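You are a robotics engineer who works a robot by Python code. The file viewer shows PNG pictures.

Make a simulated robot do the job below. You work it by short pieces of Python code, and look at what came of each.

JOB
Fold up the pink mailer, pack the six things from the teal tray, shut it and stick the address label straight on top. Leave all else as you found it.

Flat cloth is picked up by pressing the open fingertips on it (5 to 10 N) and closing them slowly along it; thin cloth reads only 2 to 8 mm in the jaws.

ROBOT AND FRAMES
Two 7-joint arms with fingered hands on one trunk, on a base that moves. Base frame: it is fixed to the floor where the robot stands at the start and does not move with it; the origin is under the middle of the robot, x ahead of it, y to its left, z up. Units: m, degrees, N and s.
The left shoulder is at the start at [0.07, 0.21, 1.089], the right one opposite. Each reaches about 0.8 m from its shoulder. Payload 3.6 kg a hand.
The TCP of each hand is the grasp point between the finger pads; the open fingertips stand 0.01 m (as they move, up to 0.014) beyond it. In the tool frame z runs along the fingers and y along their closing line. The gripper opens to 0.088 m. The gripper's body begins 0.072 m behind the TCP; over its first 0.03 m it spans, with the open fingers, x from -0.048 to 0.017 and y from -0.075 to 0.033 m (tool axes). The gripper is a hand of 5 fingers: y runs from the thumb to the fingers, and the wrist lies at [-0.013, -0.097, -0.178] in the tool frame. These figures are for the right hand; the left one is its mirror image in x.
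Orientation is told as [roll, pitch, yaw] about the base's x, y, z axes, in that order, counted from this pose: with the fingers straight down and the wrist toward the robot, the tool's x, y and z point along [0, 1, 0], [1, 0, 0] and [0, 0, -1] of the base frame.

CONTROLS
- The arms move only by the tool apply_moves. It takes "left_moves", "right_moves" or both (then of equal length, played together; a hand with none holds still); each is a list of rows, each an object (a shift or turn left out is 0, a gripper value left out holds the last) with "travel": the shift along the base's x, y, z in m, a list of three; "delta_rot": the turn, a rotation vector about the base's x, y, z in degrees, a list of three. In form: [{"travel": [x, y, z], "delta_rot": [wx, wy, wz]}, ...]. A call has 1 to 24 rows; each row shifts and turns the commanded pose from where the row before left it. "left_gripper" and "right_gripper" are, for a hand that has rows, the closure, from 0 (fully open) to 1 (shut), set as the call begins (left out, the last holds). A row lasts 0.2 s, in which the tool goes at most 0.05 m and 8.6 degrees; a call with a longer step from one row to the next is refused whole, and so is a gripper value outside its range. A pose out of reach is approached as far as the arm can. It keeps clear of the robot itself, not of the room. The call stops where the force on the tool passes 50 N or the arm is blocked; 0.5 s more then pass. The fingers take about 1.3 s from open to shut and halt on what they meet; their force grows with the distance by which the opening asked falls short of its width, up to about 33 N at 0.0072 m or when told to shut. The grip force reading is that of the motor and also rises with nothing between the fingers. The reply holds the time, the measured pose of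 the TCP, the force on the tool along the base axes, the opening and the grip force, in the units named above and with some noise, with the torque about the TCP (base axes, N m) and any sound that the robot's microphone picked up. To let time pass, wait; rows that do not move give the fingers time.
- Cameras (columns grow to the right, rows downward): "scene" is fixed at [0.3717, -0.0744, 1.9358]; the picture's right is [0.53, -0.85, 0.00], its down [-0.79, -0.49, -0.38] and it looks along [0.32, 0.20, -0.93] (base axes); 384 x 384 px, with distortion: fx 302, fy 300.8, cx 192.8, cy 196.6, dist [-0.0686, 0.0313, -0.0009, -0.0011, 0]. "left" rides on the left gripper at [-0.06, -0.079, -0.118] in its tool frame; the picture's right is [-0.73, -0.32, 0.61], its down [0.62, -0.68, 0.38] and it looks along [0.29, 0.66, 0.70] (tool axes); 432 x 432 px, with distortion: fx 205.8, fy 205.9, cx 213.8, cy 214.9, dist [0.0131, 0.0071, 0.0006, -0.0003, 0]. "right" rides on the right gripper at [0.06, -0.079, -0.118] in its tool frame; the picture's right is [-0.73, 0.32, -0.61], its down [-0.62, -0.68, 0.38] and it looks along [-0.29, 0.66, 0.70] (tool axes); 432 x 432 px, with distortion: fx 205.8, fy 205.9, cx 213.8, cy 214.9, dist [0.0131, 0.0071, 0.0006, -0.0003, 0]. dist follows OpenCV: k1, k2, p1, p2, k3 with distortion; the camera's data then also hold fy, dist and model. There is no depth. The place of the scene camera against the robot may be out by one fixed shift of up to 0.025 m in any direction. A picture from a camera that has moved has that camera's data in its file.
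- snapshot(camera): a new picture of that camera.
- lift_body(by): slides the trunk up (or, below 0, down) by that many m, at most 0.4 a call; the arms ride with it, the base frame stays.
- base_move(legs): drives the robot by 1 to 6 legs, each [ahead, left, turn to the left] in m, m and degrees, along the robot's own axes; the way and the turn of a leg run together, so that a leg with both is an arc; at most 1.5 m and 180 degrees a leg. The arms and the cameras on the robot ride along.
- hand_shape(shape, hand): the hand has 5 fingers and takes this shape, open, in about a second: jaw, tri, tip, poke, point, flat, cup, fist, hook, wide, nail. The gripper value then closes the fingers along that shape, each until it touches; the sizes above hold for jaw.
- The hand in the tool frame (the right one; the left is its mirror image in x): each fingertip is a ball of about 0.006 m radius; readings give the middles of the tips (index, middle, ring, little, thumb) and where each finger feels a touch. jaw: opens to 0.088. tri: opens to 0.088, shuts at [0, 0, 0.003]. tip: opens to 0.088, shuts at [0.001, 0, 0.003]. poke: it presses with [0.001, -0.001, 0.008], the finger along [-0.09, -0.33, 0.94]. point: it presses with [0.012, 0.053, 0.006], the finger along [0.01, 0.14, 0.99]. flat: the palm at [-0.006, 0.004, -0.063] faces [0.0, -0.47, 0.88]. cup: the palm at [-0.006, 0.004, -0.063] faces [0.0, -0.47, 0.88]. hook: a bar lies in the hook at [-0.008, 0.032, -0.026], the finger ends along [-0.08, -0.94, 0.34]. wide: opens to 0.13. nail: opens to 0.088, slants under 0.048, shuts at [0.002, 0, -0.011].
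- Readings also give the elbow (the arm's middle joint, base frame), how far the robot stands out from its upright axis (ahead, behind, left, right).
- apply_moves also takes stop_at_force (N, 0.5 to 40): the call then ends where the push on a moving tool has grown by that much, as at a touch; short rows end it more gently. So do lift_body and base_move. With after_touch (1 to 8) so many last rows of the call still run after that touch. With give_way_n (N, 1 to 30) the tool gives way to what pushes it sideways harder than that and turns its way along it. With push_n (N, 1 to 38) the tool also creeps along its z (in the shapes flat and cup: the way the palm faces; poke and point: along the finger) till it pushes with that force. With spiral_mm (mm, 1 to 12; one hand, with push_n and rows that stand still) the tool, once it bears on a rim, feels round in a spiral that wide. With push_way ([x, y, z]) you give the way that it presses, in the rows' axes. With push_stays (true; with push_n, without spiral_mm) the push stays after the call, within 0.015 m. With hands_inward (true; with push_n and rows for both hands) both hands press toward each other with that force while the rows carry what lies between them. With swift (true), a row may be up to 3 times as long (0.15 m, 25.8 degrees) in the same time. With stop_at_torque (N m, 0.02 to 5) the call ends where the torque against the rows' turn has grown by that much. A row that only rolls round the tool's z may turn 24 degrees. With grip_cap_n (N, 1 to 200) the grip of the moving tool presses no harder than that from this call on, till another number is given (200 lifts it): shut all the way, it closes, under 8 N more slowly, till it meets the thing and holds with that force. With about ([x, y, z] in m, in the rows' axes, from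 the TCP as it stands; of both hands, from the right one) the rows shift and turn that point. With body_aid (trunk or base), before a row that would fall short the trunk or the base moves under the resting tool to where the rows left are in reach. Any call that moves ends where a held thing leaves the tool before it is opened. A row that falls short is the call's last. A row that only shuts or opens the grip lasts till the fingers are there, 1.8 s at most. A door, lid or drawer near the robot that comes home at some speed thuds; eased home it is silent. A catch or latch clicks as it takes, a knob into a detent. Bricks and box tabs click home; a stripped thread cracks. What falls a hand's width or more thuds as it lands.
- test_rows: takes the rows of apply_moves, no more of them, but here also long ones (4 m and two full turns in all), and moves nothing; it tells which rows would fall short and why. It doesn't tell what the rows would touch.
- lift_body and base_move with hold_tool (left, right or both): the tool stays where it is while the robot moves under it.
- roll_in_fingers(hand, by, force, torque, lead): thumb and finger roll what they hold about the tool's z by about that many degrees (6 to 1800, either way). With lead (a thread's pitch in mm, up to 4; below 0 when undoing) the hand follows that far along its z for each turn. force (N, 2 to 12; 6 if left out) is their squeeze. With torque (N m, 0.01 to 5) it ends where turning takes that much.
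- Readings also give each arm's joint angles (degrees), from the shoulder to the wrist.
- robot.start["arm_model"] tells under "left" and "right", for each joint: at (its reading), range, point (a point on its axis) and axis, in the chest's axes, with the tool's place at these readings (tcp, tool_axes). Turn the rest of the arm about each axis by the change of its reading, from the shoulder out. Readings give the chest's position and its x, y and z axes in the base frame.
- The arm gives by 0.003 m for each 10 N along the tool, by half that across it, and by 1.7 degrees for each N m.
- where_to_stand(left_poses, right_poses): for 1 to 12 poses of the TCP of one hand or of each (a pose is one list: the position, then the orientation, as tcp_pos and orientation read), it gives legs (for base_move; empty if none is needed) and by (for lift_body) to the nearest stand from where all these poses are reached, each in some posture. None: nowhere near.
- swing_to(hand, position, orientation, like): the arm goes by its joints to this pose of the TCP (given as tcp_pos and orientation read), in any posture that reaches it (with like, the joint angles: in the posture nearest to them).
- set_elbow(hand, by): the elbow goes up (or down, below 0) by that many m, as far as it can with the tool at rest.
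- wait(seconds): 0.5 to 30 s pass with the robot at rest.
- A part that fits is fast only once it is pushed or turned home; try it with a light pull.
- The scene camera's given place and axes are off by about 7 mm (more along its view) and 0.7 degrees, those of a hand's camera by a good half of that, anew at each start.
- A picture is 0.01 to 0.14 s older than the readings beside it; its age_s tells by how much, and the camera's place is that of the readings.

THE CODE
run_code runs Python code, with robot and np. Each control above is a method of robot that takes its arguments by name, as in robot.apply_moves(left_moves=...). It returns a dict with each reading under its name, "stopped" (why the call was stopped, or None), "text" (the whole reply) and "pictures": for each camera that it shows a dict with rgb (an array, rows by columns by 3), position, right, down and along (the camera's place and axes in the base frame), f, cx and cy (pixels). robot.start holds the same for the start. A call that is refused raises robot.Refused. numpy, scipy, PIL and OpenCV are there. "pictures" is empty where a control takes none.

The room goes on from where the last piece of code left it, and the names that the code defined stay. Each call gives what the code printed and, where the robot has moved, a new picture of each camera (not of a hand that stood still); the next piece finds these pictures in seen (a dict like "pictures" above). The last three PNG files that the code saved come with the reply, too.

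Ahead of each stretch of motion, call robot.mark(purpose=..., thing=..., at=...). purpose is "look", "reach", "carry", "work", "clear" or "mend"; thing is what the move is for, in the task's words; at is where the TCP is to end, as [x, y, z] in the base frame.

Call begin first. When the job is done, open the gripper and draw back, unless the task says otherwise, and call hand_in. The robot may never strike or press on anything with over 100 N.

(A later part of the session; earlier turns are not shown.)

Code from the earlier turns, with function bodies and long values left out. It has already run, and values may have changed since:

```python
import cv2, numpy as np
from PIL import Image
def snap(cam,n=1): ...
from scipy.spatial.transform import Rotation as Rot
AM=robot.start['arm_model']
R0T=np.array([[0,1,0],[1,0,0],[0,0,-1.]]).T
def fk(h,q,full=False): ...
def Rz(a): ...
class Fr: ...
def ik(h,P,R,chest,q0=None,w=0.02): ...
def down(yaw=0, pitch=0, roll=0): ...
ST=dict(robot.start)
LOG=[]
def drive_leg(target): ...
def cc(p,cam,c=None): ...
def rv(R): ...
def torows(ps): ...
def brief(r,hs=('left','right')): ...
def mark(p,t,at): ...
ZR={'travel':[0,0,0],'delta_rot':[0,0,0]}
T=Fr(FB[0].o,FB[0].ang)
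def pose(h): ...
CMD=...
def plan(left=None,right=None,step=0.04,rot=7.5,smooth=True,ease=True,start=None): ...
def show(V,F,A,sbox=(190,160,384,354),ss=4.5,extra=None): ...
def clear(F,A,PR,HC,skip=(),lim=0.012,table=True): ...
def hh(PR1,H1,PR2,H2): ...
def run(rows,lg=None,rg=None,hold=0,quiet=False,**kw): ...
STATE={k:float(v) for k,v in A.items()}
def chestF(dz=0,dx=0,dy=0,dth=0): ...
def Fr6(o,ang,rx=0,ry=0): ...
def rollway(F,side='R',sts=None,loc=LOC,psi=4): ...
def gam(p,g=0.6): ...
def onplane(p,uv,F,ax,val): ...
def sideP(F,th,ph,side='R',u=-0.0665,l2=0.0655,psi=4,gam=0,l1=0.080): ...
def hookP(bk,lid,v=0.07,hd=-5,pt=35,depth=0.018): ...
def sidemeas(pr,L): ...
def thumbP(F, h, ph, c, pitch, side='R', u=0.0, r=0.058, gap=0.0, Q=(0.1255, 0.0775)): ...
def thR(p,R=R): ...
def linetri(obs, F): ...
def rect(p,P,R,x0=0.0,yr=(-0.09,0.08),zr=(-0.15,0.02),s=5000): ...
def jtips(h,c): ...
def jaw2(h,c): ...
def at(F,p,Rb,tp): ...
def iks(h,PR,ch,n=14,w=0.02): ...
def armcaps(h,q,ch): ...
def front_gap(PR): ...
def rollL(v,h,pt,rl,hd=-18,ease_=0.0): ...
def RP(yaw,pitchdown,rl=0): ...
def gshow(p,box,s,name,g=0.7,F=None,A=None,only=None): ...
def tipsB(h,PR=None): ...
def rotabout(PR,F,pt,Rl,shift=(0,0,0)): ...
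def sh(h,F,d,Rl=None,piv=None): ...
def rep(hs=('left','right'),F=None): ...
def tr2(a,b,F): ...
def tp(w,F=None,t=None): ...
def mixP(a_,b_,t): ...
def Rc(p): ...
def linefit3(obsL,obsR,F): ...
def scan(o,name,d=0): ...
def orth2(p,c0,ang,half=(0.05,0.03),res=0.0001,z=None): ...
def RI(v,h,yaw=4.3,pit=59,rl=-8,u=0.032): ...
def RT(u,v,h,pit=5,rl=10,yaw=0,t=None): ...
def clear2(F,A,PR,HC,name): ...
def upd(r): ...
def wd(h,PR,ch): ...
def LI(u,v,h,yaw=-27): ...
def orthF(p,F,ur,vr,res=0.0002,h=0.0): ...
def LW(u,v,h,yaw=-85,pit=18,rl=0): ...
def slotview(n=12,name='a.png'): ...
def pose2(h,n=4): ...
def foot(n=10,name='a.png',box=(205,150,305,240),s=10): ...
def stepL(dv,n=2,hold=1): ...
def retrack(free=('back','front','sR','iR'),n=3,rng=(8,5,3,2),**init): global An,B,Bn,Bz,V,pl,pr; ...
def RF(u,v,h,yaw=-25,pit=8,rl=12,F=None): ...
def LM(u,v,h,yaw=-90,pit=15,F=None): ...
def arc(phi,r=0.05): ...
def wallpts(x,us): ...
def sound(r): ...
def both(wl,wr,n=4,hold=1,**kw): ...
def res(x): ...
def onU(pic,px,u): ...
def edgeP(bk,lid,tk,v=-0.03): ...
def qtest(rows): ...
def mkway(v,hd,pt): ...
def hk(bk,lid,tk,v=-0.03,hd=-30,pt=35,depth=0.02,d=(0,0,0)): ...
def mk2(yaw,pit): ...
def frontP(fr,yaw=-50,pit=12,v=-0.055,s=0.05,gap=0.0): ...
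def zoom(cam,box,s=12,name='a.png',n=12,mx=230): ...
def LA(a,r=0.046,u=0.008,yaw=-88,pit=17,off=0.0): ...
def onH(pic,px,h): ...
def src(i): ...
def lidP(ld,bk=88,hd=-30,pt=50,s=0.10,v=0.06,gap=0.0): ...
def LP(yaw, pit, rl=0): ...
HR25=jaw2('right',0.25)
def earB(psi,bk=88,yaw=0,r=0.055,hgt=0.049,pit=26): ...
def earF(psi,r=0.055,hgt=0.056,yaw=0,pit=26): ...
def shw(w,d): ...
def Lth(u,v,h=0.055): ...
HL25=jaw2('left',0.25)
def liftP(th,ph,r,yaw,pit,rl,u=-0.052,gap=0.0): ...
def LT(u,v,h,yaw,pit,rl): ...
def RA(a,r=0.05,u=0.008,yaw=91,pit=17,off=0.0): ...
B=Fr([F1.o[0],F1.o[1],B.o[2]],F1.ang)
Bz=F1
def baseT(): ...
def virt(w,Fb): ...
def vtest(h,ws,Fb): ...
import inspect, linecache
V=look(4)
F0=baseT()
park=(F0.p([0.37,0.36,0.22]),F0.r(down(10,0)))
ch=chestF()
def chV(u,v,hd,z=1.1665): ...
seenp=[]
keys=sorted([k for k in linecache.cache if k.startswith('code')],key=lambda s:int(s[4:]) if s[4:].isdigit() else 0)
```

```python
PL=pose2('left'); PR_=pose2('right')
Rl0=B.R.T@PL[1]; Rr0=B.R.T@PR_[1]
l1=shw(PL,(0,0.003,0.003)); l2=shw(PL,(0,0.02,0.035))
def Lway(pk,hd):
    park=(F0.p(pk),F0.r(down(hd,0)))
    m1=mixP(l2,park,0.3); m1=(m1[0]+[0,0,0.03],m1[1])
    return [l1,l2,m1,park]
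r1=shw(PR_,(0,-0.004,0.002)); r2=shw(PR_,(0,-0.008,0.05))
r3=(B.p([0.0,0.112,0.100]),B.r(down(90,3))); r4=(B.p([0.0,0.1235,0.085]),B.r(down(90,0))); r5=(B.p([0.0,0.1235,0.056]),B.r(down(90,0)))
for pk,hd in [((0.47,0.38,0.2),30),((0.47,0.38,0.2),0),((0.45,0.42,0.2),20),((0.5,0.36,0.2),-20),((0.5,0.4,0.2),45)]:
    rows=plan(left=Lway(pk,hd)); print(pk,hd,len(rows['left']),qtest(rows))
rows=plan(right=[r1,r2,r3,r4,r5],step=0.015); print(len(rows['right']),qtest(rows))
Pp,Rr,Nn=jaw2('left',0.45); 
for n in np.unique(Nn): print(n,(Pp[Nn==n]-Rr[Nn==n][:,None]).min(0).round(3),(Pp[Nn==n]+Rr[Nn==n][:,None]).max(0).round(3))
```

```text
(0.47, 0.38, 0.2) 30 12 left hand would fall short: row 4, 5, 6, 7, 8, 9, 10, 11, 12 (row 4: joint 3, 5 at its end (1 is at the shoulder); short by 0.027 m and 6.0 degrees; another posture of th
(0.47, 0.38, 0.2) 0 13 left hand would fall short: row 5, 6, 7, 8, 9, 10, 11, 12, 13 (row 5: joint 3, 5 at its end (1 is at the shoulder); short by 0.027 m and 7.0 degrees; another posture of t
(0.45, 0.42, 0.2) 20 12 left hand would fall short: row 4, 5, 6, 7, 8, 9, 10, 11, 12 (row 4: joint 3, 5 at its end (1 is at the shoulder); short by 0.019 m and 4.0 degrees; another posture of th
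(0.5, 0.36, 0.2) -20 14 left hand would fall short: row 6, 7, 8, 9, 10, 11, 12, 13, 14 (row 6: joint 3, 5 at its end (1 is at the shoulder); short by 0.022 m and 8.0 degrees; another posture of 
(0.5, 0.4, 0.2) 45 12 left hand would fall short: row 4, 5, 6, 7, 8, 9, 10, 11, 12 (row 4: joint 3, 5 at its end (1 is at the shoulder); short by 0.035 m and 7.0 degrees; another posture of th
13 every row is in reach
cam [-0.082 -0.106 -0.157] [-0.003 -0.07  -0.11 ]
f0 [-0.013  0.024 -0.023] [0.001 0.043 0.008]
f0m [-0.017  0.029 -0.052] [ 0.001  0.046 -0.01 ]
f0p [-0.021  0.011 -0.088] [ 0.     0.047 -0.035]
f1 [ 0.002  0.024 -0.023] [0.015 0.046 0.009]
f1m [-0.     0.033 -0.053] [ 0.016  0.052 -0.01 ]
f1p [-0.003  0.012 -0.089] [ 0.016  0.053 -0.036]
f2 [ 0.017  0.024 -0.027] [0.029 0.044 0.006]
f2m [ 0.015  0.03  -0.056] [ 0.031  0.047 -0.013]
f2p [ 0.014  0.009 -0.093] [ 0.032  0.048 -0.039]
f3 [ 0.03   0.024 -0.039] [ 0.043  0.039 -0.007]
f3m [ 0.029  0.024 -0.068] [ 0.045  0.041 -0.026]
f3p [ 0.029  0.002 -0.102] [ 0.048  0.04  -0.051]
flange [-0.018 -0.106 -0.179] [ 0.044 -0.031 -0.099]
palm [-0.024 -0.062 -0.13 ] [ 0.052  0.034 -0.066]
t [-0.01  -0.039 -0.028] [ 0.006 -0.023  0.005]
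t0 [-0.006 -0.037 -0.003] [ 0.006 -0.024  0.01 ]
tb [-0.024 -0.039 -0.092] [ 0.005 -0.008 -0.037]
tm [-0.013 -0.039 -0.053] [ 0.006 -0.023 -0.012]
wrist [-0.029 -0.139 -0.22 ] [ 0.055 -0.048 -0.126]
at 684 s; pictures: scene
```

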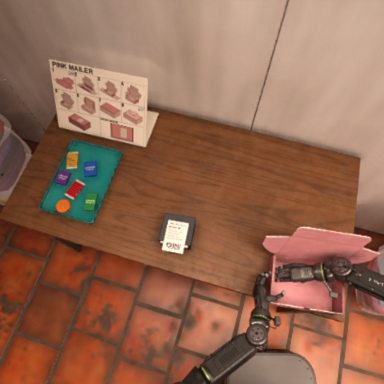

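```python
l3=shw(PL,(-0.01,0.075,0.055)); l4=shw(PL,(-0.02,0.14,0.08))
wl=[l1,l2,l3,l4]; wr=[r1,r2,r3,r4,r5]
# time-aligned waypoints
def seq(ws,ns,start):
    out=[start]; a=start
    for w,n in zip(ws,ns):
        out+= [mixP(a,w,(i+1)/n) for i in range(n)]; a=w
    return out
r1b=shw(PR_,(0,-0.008,0.012))
SL=seq([l1,l2,l3,l4,l4],[2,2,2,3,3],CMD['left'])
SR=seq([r1,r1b,r2,r3,r4,r5],[2,1,2,3,1,3],CMD['right'])
rows={'left':torows(SL),'right':torows(SR)}
print(qtest(rows))
for a,b in zip(SL,SR): print(hh(a,HL25,b,HR25),clear(Bz,STATE,a,HL25,lim=0.006,skip=('eFL','eBL')),clear(Bz,STATE,b,HR25,lim=0.006,skip=('eFL','eBL','eBR','eFR')))
print([round(np.linalg.norm(r_['travel']),3) for r_ in rows['right']],[round(np.linalg.norm(r_['delta_rot']),1) for r_ in rows['right']])
q4,_,_,_=ik('left',*l4,ch,ST['left_joint angles']); print(q4.round(0))
park=(F0.p([0.47,0.40,0.20]),F0.r(down(30,0)))
qs=iks('left',park,ch,20); print([q.round(0) for q in qs])
qp,ep,er,_=ik('left',*park,ch,[30,65,-55,95,80,-45,20]); print(qp.round(0),ep,er)
for t in np.linspace(0,1,7):
    p,r,pts,_=fk('left',q4*(1-t)+qp*t,True); print(T.inv(ch.p(p)).round(3),(T.R.T@ch.R@r)[:,2].round(2),'elbow',T.inv(ch.p(pts[3])).round(2))
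```

```text
every row is in reach
(7, 'f0', 'f1m') {'front': (6, 'tb'), 'sL': (-5, 'f0'), 'iL': (-3, 'tb')} {'bottom': (3, 't0'), 'iL': (3, 'f2'), 'table': (2, 't0')}
(14, 'f0', 'f1m') {'sL': (-2, 'f0'), 'iL': (0, 'tb')} {'bottom': (5, 't0'), 'iL': (6, 'f2'), 'table': (4, 't0')}
(21, 'f0', 'f1m') {'sL': (2, 'f0'), 'iL': (2, 'tm')} {}
(25, 't0', 'f0m') {} {}
(27, 't0', 'f0m') {} {}
(44, 't0', 'f0m') {} {}
(50, 't0', 'f0m') {} {}
(51, 't0', 'f0m') {} {}
(53, 't0', 'f0m') {} {}
(61, 't0', 'f0p') {} {}
(63, 't0', 'f0p') {} {}
(66, 't0', 'f0p') {} {}
(70, 't0', 'f0p') {} {}
[np.float64(0.004), np.float64(0.004), np.float64(0.011), np.float64(0.019), np.float64(0.019), np.float64(0.02), np.float64(0.02), np.float64(0.02), np.float64(0.019), np.float64(0.01), np.float64(0.01), np.float64(0.01)] [np.float64(0.7), np.float64(0.7), np.float64(0.0), np.float64(0.0), np.float64(0.0), np.float64(7.4), np.float64(7.4), np.float64(7.4), np.float64(3.0), np.float64(0.0), np.float64(0.0), np.float64(0.0)]
[ 49.  79. -83. 122. 152.  29.   3.]
[array([-21., 119.,   4., 121.,  62., -51.,  88.]), array([  95.,   84.,  -97.,  121., -125.,   75., -108.]), array([132., -15., 136., 121., -62., -32., -92.]), array([ -21.,  120.,    3.,  121., -118.,   50.,  -91.]), array([ 86.,  84., -87., 121.,  54., -76.,  71.]), array([ 60.,  83., -59., 121.,  53., -79.,  69.])]
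[ 83.  84. -84. 121.  54. -76.  71.] 2.048341750330695e-06 0.0011159734788759245
[-0.234  0.171  0.142] [ 0.7  -0.61 -0.38] elbow [-0.66  0.33  0.33]
[-0.236  0.124  0.181] [ 0.5  -0.8  -0.34] elbow [-0.66  0.33  0.34]
[-0.257  0.098  0.189] [ 0.27 -0.85 -0.45] elbow [-0.66  0.33  0.35]
[-0.278  0.106  0.175] [ 0.08 -0.77 -0.64] elbow [-0.66  0.33  0.36]
[-0.291  0.152  0.16 ] [-0.02 -0.56 -0.83] elbow [-0.66  0.33  0.36]
[-0.296  0.226  0.164] [-0.04 -0.3  -0.95] elbow [-0.66  0.33  0.37]
[-0.305  0.312  0.2  ] [ 0. -0. -1.] elbow [-0.66  0.33  0.38]
at 684 s; pictures: scene
```

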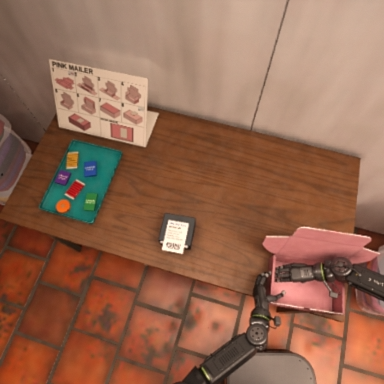

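```python
l4=shw(PL,(0.01,0.27,0.12)); l4=(l4[0],B.r(Rz(8)@Rl0))
SL=seq([l1,l2,l3,l4],[2,2,2,6],CMD['left'])
rows={'left':torows(SL),'right':torows(SR)}
print(qtest(rows))
q4,_,_,_=ik('left',*l4,ch,ST['left_joint angles']); print(q4.round(0))
park=(F0.p([0.50,0.42,0.19]),F0.r(down(30,12)))
qp,ep,er,_=ik('left',*park,ch,q4*[1,1,1,1,0.5,-1,1]); print(qp.round(0),ep,er)
HL0_=jaw2('left',0)
for t in np.linspace(0,1,7):
    p,r,pts,_=fk('left',q4*(1-t)+qp*t,True); w=(ch.p(p),ch.R@r); print(T.inv(w[0]).round(3),(T.R.T@w[1])[:,2].round(2),'elbow',T.inv(ch.p(pts[3])).round(2),hh(w,HL0_,r5,HR25),T.inv(w[0]+HL0_[0]@w[1].T)[:,2].min().round(3))
```

```text
every row is in reach
[ 63.  86. -89. 109. 158.  15.   6.]
[ 74.  84. -81. 120.  38. -69.  78.] 1.5336783173542288e-06 0.0007989832192240885
[-0.219  0.304  0.182] [ 0.77 -0.51 -0.38] elbow [-0.68  0.33  0.36] (174, 't0', 'f1p') 0.152
[-0.223  0.239  0.197] [ 0.59 -0.7  -0.41] elbow [-0.68  0.33  0.36] (140, 't0', 'palm') 0.17
[-0.243  0.198  0.187] [ 0.36 -0.76 -0.54] elbow [-0.67  0.33  0.36] (125, 't0', 'palm') 0.164
[-0.266  0.192  0.164] [ 0.18 -0.67 -0.72] elbow [-0.67  0.33  0.37] (111, 'f0', 'f1p') 0.143
[-0.28   0.222  0.146] [ 0.08 -0.46 -0.88] elbow [-0.67  0.33  0.37] (136, 'f0', 'f1p') 0.129
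[-0.284  0.277  0.151] [ 0.07 -0.17 -0.98] elbow [-0.67  0.33  0.37] (192, 't0', 'f0p') 0.145
[-0.281  0.34   0.19 ] [ 0.15  0.15 -0.98] elbow [-0.66  0.33  0.37] (215, 'cam', 'palm') 0.177
at 684 s; pictures: scene
```

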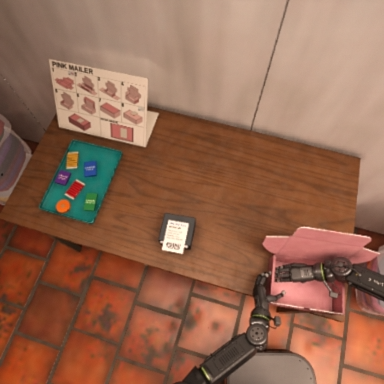

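```python
mark('clear','pink mailer',l4[0])
r=run(rows); print(sound(r)); rep()
retrack(('back','front','lid','sL','sR'))
show(V,Bz,STATE,(230,200,384,354),5.5)
```

```text
t 687.1 stopped: None
  left [0.5293, -0.0022, 0.9655] [-67.9, 2.8, 72.9] F [0.7, -0.4, 0.0] M [-0.02, -0.01, 0.0] open 0.0659 grip 0.2 q [31.4, 86.0, -54.7, 109.9, 164.7, 14.2, -2.8]
  right [0.6285, -0.2289, 0.8405] [0.0, 0.1, 113.2] F [0.0, -0.4, 1.8] M [0.01, -0.01, -0.05] open 0.067 grip 0.0 q [99.9, -4.4, -137.8, 71.0, -16.2, 20.0, 121.1]
  | left joints allow a turn about the tool's z of: [0.0, 0.0]
  | right joints allow a turn about the tool's z of: [10.0, -40.0]
  err left [ 1.2 -3.2  0.7] [-0.1 -0.2 -0.9]
  err right [-2.8  2.4  0.3] [-0.2 -0.1  0.1]
[]
left F [ 0.5 -0.6  0. ] tips [[0.0258, 0.402, 0.1843], [0.0198, 0.4041, 0.1715], [0.015, 0.4097, 0.1586], [-0.0273, 0.3412, 0.1833]]
    touch [None, None, None, None, None]
right F [-0.2 -0.4  1.8] tips [[-0.0075, 0.1658, 0.052], [0.0071, 0.1657, 0.054], [0.0214, 0.166, 0.0557], [-0.0017, 0.0874, 0.053]]
    touch [None, None, None, None, None]
track [-0.1826 -0.0698] 7.2 {'back': 83.5, 'front': 90.2, 'lid': -2.5, 'sL': 86.8, 'sR': 88.9} med 0.33 [154, 5, 37]
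at 687 s; pictures: scene, right, left, a.png, b.png, c.png
```

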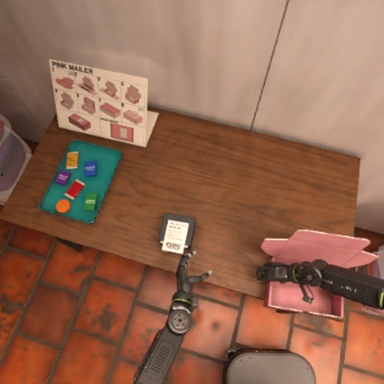

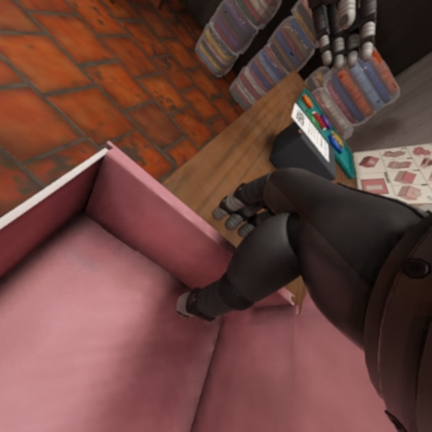

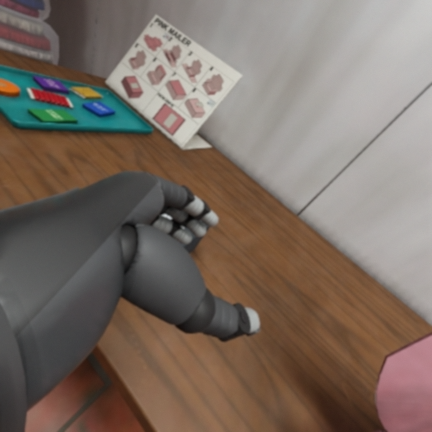

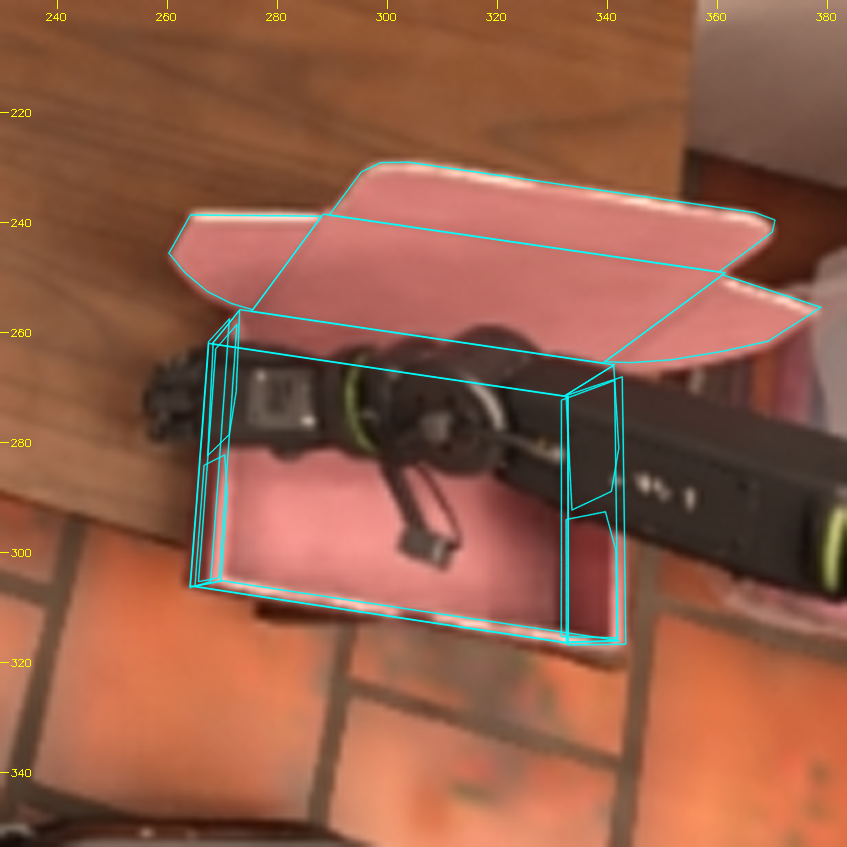

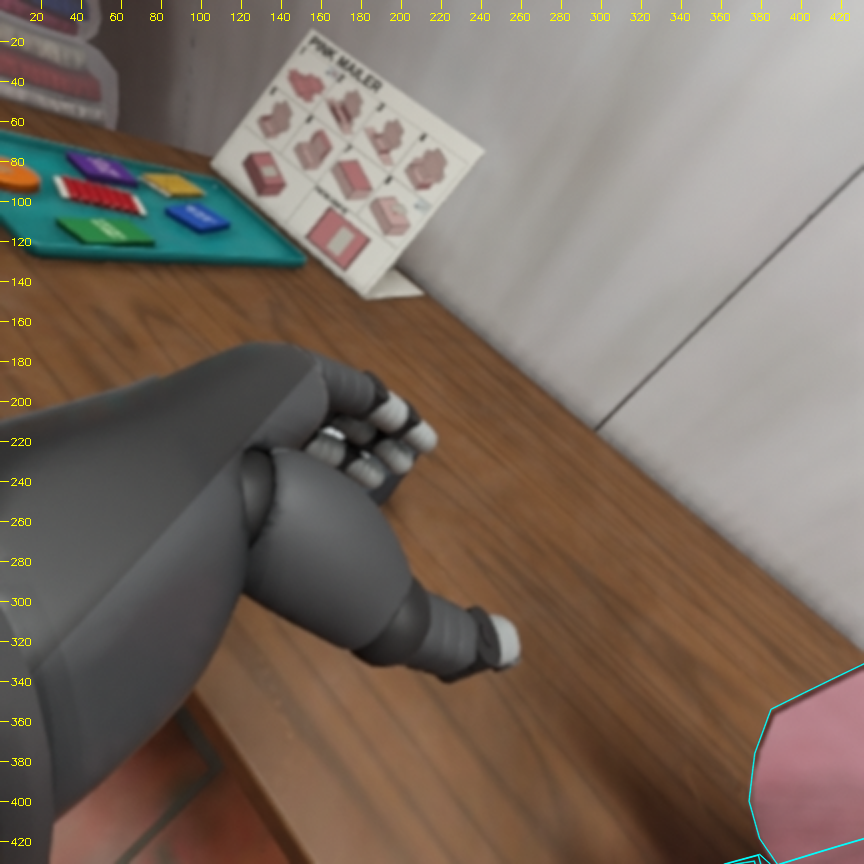

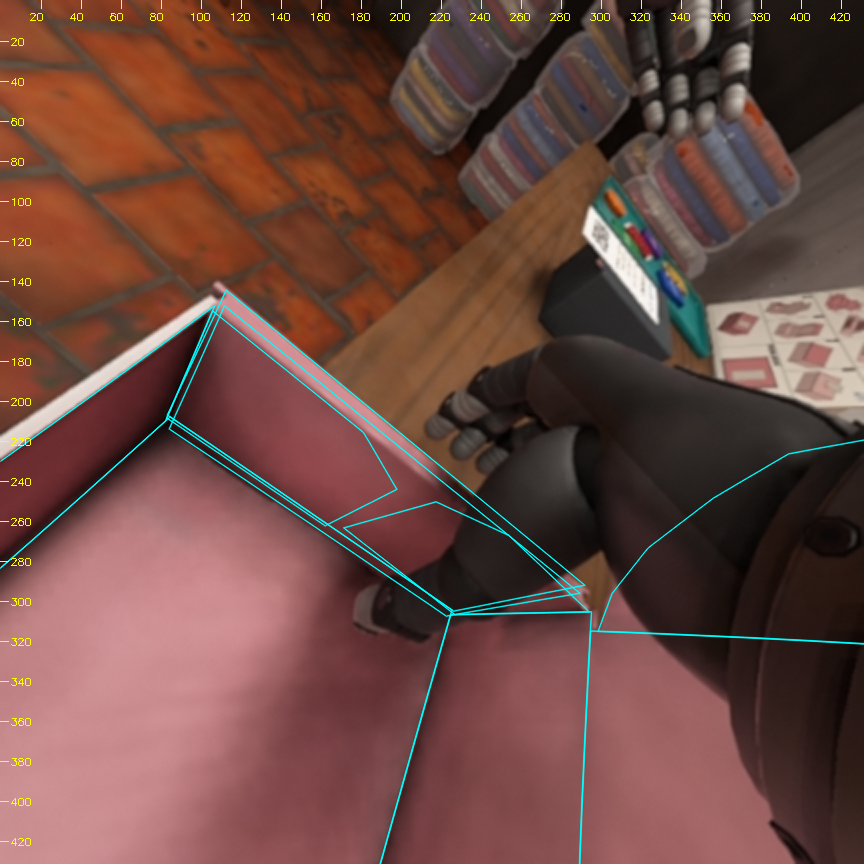

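```python
ps=cc(snap('scene',24),'scene'); pl0=cc(snap('left',16),'left'); pr0=cc(snap('right',8),'right')
def grid(im,uu,vv,step=0.02):
    c=np.ascontiguousarray((255*(im/235.).clip(0,1)**0.8).astype(np.uint8)); res=uu[0]-uu[1]
    for u in np.arange(np.ceil(uu[-1]/step)*step,uu[0],step):
        y=int((uu[0]-u)/res); cv2.line(c,(0,y),(8,y),(255,255,0),1); cv2.putText(c,'%.2f'%u,(10,y+4),0,0.35,(255,255,0),1)
    for v in np.arange(np.ceil(vv[-1]/step)*step,vv[0],step):
        x=int((vv[0]-v)/res); cv2.line(c,(x,0),(x,8),(255,255,0),1); cv2.putText(c,'%.2f'%v,(x-12,20),0,0.35,(255,255,0),1)
    return c
a=grid(*orthF(ps,T,(-0.19,0.19),(0.74,1.04),0.0004,0.012)); b=grid(*orthF(pl0,T,(-0.19,0.19),(0.74,1.04),0.0004,0.012))
Image.fromarray(np.hstack([a,b])).save('a.png')
gshow(pl0,(0,55,160,145),8,'b.png')
```

```text
at 687 s; pictures: a.png, b.png
```

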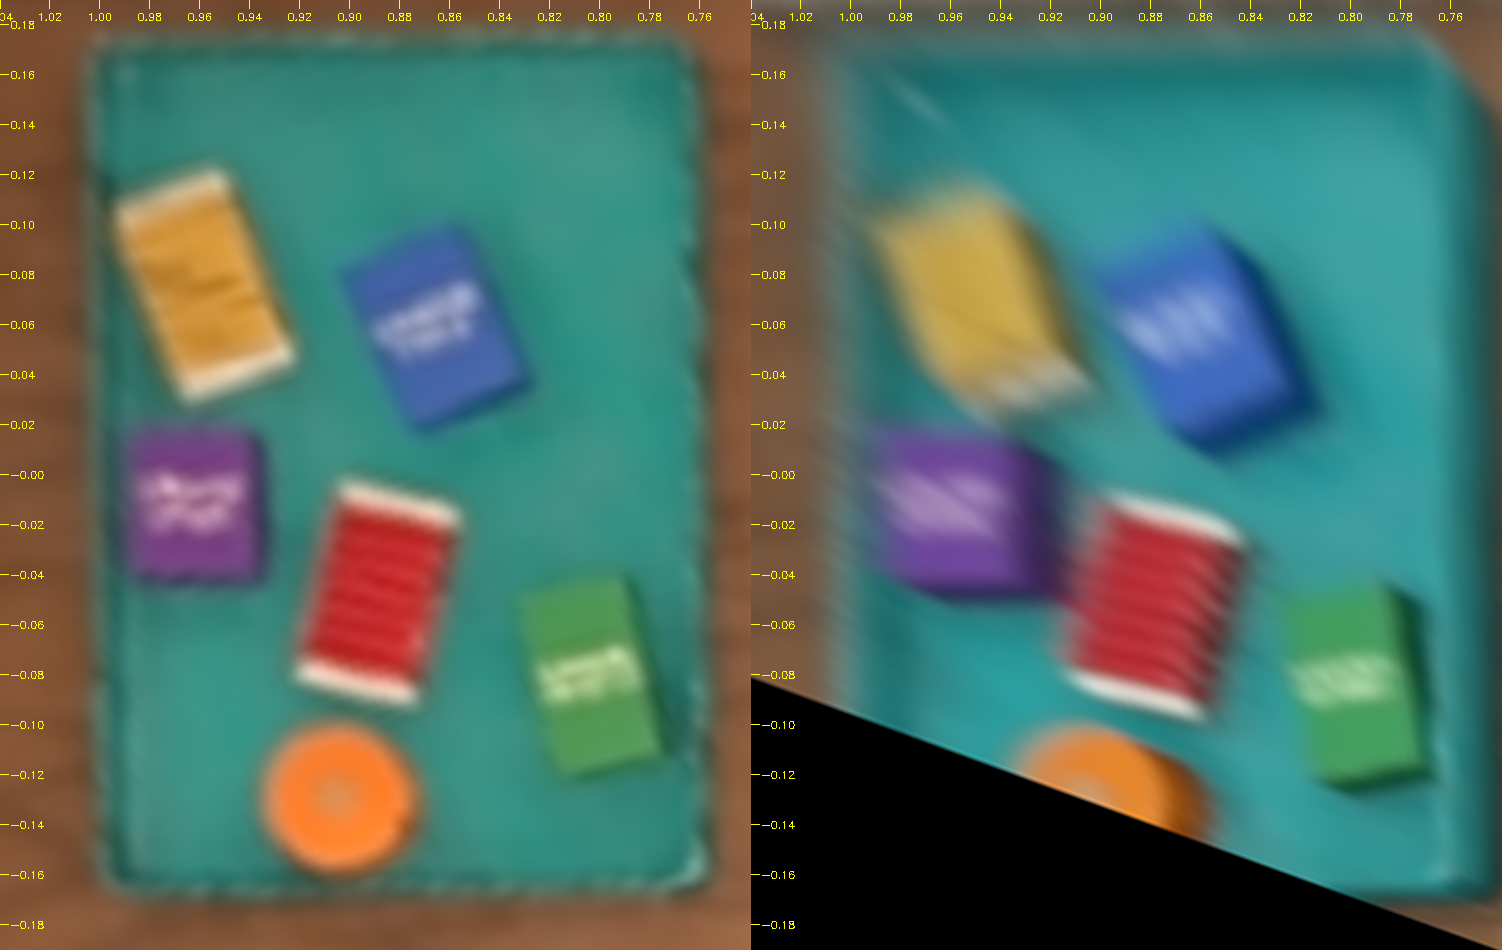

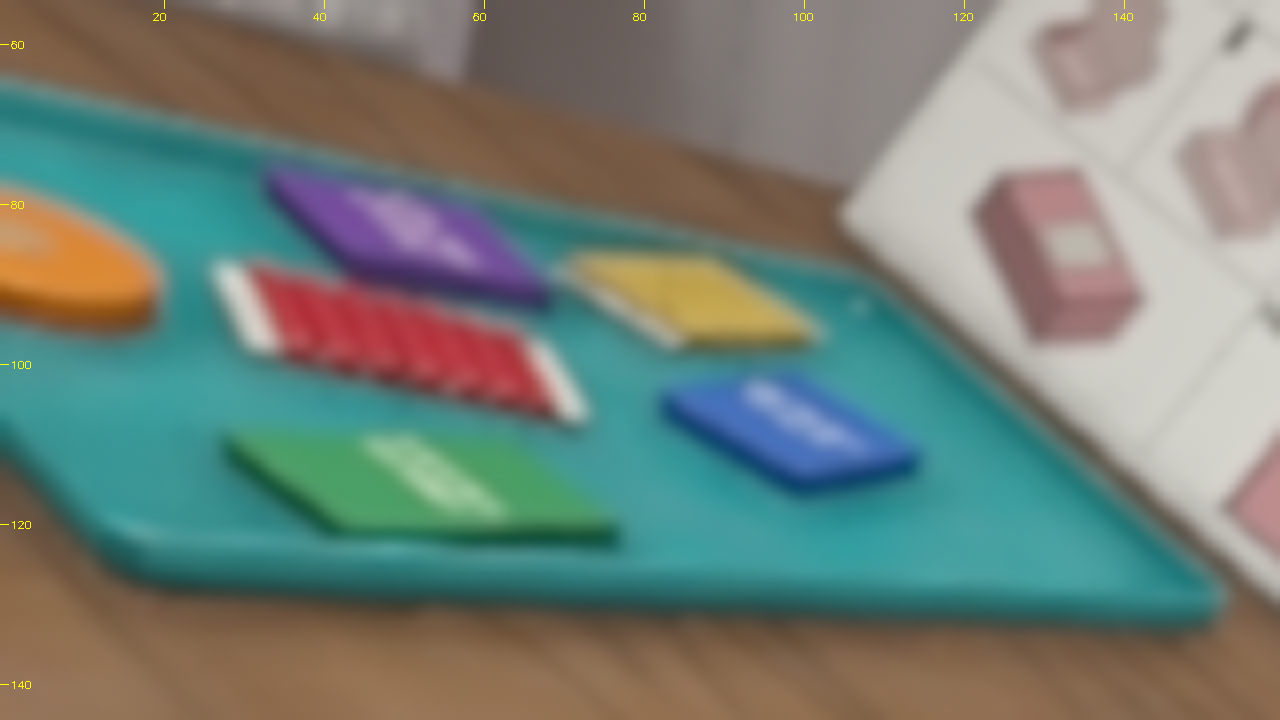

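```python
F0=baseT(); ch=chestF()
park=(F0.p([0.43,0.45,0.17]),F0.r(down(28,10)))
qL=np.array(ST['left_joint angles'])
sols=iks('left',park,ch,24); print([q.round(0).tolist() for q in sols])
qp,ep,er,_=ik('left',*park,ch,[40,95,-60,125,55,-60,60]); print(qp.round(0),ep,er)
for t in np.linspace(0,1,7):
    p,r_,pts,_=fk('left',qL*(1-t)+qp*t,True); w=(ch.p(p),ch.R@r_); print(T.inv(w[0]).round(3),'elbow',T.inv(ch.p(pts[3])).round(2),hh(w,HL0_,r5,HR25),T.inv(w[0]+HL0_[0]@w[1].T)[:,2].min().round(3))
def ori(R): return [float(x) for x in Rot.from_matrix(R@R0T.T).as_euler('xyz',degrees=True)]
print(ori(pose('right')[1]),ST['right_orientation'],ori(pose('left')[1]),ST['left_orientation'])
```

```text
[[57.0, 99.0, -71.0, 129.0, 37.0, -58.0, 79.0], [24.0, 104.0, -43.0, 129.0, 36.0, -53.0, 87.0], [46.0, 100.0, -62.0, 129.0, -143.0, 56.0, -99.0], [118.0, -11.0, 126.0, 129.0, 143.0, 56.0, 65.0], [-34.0, 71.0, 33.0, 129.0, 36.0, -71.0, 59.0], [110.0, -16.0, 119.0, 129.0, -38.0, -62.0, -107.0], [7.0, 110.0, -31.0, 129.0, -146.0, 48.0, -84.0]]
[ 30. 102. -49. 129.  37. -54.  85.] 2.562988544041169e-06 0.0007297937186330289
[-0.22   0.301  0.187] elbow [-0.69  0.33  0.35] (174, 't0', 'f1p') 0.157
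[-0.236  0.252  0.2  ] elbow [-0.69  0.33  0.36] (155, 't0', 'palm') 0.175
[-0.266  0.219  0.189] elbow [-0.7   0.33  0.38] (151, 't0', 'palm') 0.166
[-0.3    0.214  0.163] elbow [-0.71  0.33  0.39] (145, 'f0', 'f1p') 0.143
[-0.33   0.241  0.141] elbow [-0.71  0.33  0.4 ] (176, 'f0', 'f0p') 0.124
[-0.35   0.292  0.14 ] elbow [-0.72  0.32  0.42] (236, 'f0', 'f0p') 0.132
[-0.356  0.35   0.17 ] elbow [-0.73  0.32  0.43] (259, 'cam', 'palm') 0.158
[0.013446486726388946, 0.20001448821313825, 113.27457152912147] [0.0, 0.1, 113.2] [-68.14212616800397, 2.8430913906724524, 73.13286573357526] [-67.9, 2.8, 72.9]
at 687 s; pictures: none, as the robot has not moved
```

```python
mark('reach','pink mailer',CMD['right'][0])
r=run({'right':[ZR]},rg=1.0,grip_cap_n=14); print(sound(r)); rep(('right',))
mark('reach','things in the teal tray',park[0])
r=upd(robot.swing_to(hand='left',position=[float(x) for x in park[0]],orientation=ori(park[1]),like=[float(x) for x in qp])); brief(r); CMD['left']=pose2('left')
retrack(('back','lid'),sL=90,sR=90,front=89)
show(V,Bz,STATE,(230,200,384,354),5.5)
```

```text
t 690.3 stopped: None
  right [0.6285, -0.2286, 0.8404] [0.1, 0.1, 113.3] F [-0.3, 0.0, 0.5] M [0.04, 0.0, 0.06] open 0.0035 grip 13.7 q [99.8, -4.4, -137.8, 70.9, -16.1, 20.1, 121.0]
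  | left_mean force: [0.11, -0.21, 0.04]
  | right_mean force: [-0.04, 0.01, 0.06]
  | right_touch: [[0.0062, 0.0019, 0.0037], [-0.0083, 0.0009, 0.0039], [-0.0234, 0.0001, 0.0002], -, [-0.0004, -0.0077, 0.0023]]
  | right joints allow a turn about the tool's z of: [10.0, -40.0]
  err right [-2.8  2.7  0.1] [-0.2 -0.1  0.2]
[]
right F [-0.3  0.1  0.5] tips [[0.0051, 0.13, 0.0518], [0.0186, 0.1303, 0.0518], [0.0337, 0.129, 0.056], [0.0103, 0.1128, 0.0541]]
    touch [[0.0047, 0.1267, 0.0524], [0.0192, 0.1257, 0.0522], [0.0343, 0.1249, 0.0559], None, [0.0113, 0.1171, 0.0538]]
t 693.7 stopped: None
  left [0.3833, 0.0064, 0.9536] [0.2, -10.0, 59.1] F [0.2, -0.1, 0.0] M [0.01, 0.01, 0.0] open 0.066 grip 0.2 q [30.9, 102.6, -48.8, 129.1, 36.7, -54.2, 84.5]
  right [0.6286, -0.2286, 0.8404] [0.1, 0.1, 113.3] F [0.1, 0.7, -0.5] M [-0.02, 0.05, 0.04] open 0.0043 grip 13.7 q [99.6, -4.4, -137.8, 70.7, -16.1, 20.1, 120.9]
  | right_touch: [[0.0071, 0.0021, 0.0032], [-0.0077, 0.0001, 0.0029], [-0.022, -0.0008, -0.0007], -, [0.0013, -0.008, 0.0022]]
track [-0.1894 -0.0713] 3.7 {'back': 84.5, 'lid': -3.5} med 0.42 [120, 37]
at 694 s; pictures: scene, right, left, a.png, b.png, c.png
```

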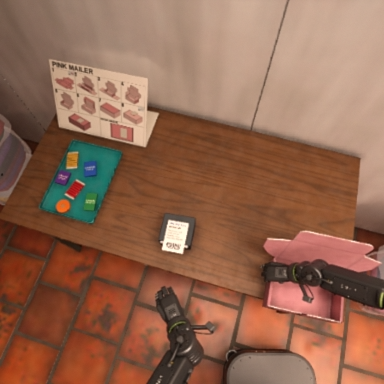

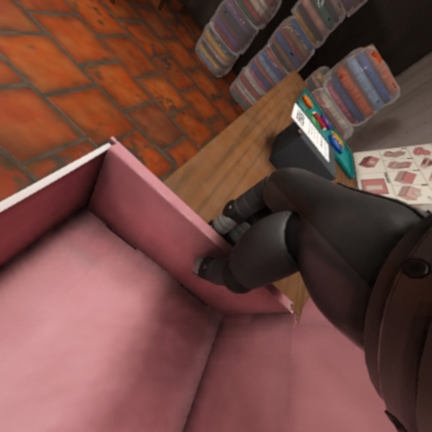

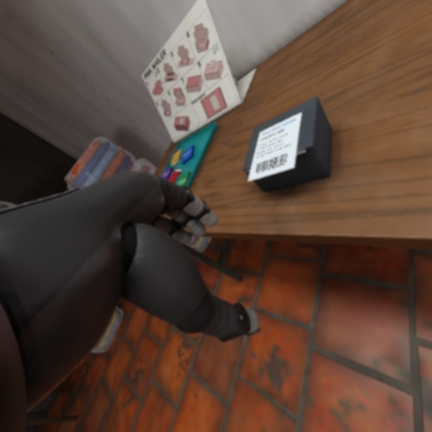

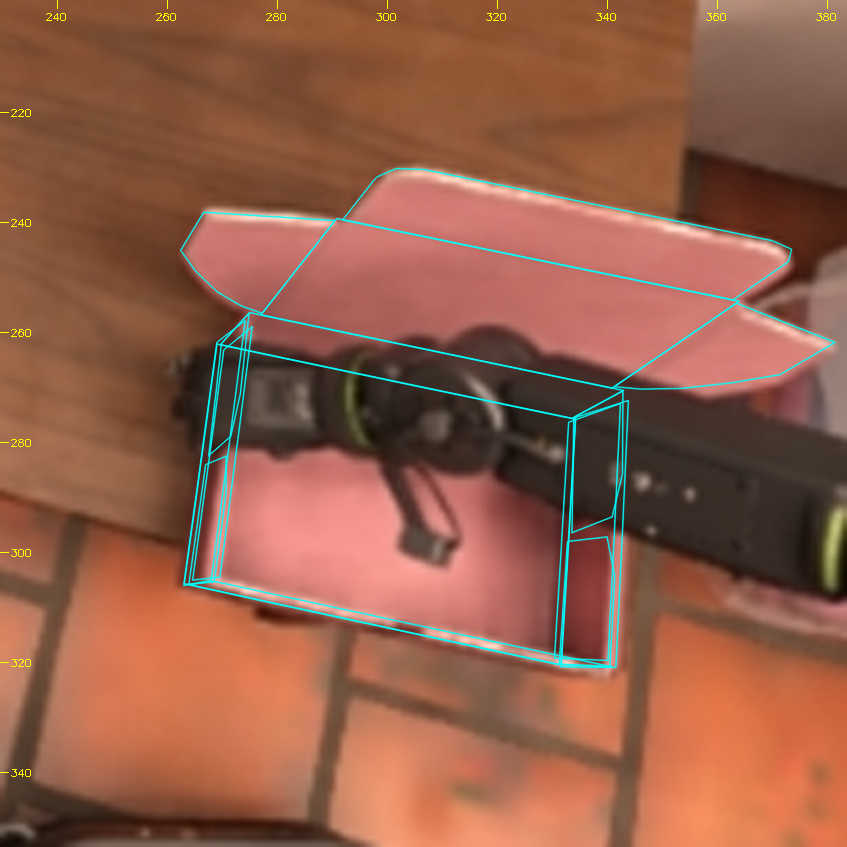

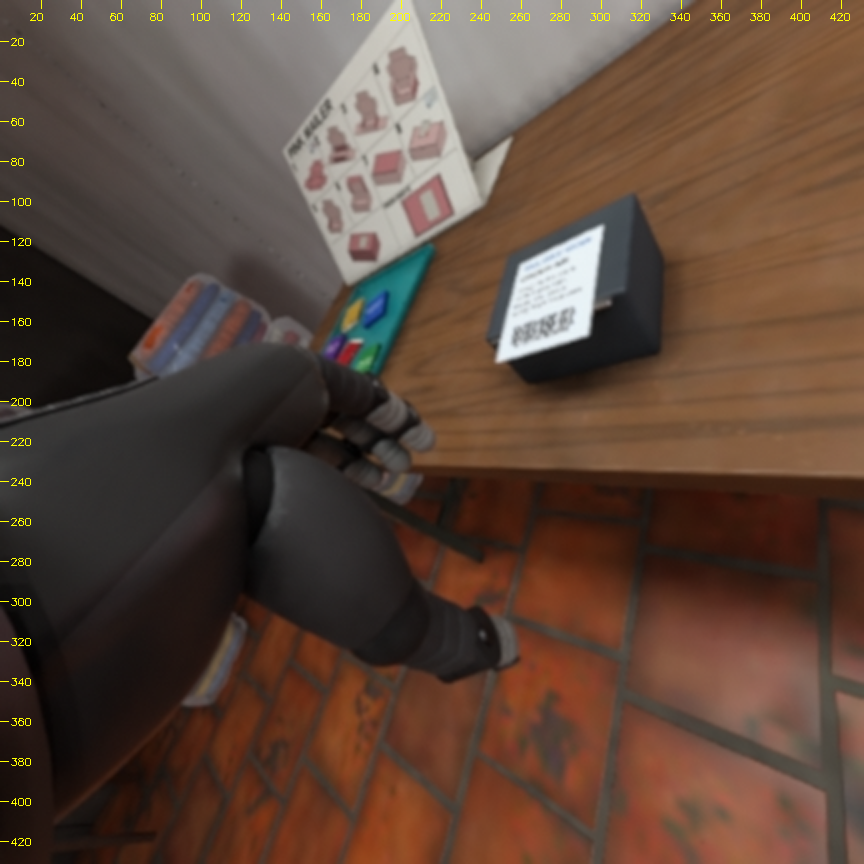

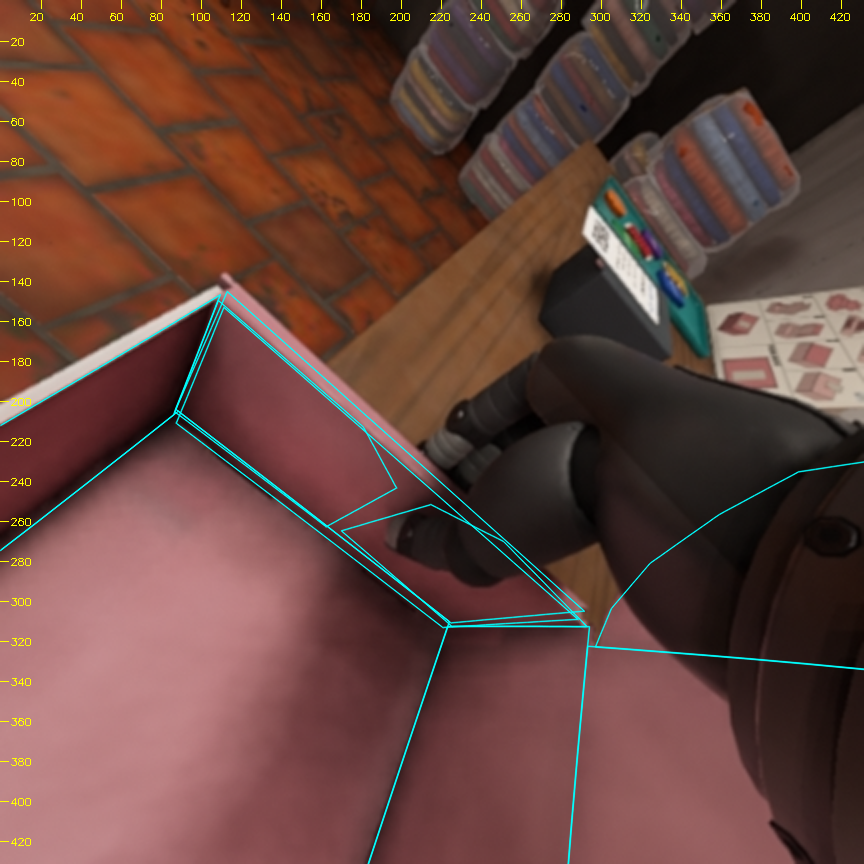

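```python
F0=baseT(); rel=F0.inv(B.o); relang=B.ang-F0.ang; print(rel,relang)
bt=T.p([0.03,0.205,0]); bang=T.ang-7
hd=bang-relang; o=bt-Rz(hd)@rel; Ft=Fr(o,hd); print(T.inv(o),hd-T.ang)
leg=drive_leg(Ft); print(leg)
# sweep of the arc
for t in np.linspace(0,1,6):
    th=np.radians(leg[2]*t); Vm=np.array([[np.sin(th),-(1-np.cos(th))],[1-np.cos(th),np.sin(th)]])/(th if abs(th)>1e-9 else 1) if t>0 else np.eye(2)
    d=Vm@(np.array(leg[:2])*t); Fi=Fr(F0.p([d[0],d[1],0]),F0.ang+np.degrees(th))
    print(T.inv(Fi.o)[:2].round(3),'leg rel',Fi.inv(T.p([-0.205,-0.2,0]))[:2].round(3),'box',T.inv(Fi.p(rel))[:2].round(3))
```

```text
[ 0.4823 -0.0005  0.    ] -11.312782448607493
[-0.451   0.1692  0.    ] 4.312782448607493
[0.26313811591312175, 0.3258028923375003, -10.679456395831345]
[-0.655 -0.196] leg rel [ 0.434 -0.121] box [-0.189 -0.071]
[-0.62 -0.12] leg rel [ 0.387 -0.171] box [-0.15  -0.013]
[-0.582 -0.045] leg rel [ 0.341 -0.222] box [-0.108  0.044]
[-0.541  0.028] leg rel [ 0.298 -0.276] box [-0.064  0.099]
[-0.497  0.099] leg rel [ 0.257 -0.33 ] box [-0.018  0.153]
[-0.451  0.169] leg rel [ 0.217 -0.387] box [0.03  0.205]
at 694 s; pictures: none, as the robot has not moved
```

```python
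mark('carry','pink mailer',Ft.p(F0.inv(CMD['right'][0])))
r=run({'right':[{'travel':[0,0,0.004],'delta_rot':[0,0,0]}]},quiet=True)
r=upd(robot.base_move(legs=[leg])); brief(r); print(ST['robot x, y, heading'],ST['stands out'])
for h in('left','right'): CMD[h]=pose2(h)
F1=baseT(); print(T.inv(F1.o),F1.ang-T.ang)
B=Fr(F1.p(rel),F1.ang+relang); Bz=Fr(B.o-[0,0,0.003],B.ang)
retrack(('back','lid'))
show(V,Bz,STATE,(150,110,340,300),4.5)
```

```text
t 697.2 stopped: None
  left [0.5853, 0.3815, 0.9517] [0.3, -9.8, 48.9] F [1.1, -0.2, -0.3] M [-0.01, -0.03, 0.01] open 0.066 grip 0.0 q [30.9, 102.6, -48.8, 129.0, 36.7, -54.2, 84.5]
  right [0.7832, 0.1041, 0.8437] [0.1, 0.3, 103.0] F [-0.4, -0.5, -1.4] M [0.0, -0.02, 0.01] open 0.0043 grip 14.5 q [100.2, -4.4, -137.8, 71.1, -16.0, 20.2, 121.1]
  | right_touch: [[0.005, 0.0017, 0.0039], [-0.0086, 0.0011, 0.0035], [-0.0225, -0.001, 0.0001], -, [-0.0004, -0.0083, 0.0023]]
[0.3448, -0.1916, 21.2] [0.573, 0.267, 0.587, 0.268]
[-0.4491  0.1704  0.    ] 4.9922388444388375
track [0.0229 0.2122] -10.3 {'back': 83.3, 'lid': -2.5} med 0.56 [106, 30]
at 697 s; pictures: scene, right, left, a.png, b.png, c.png
```

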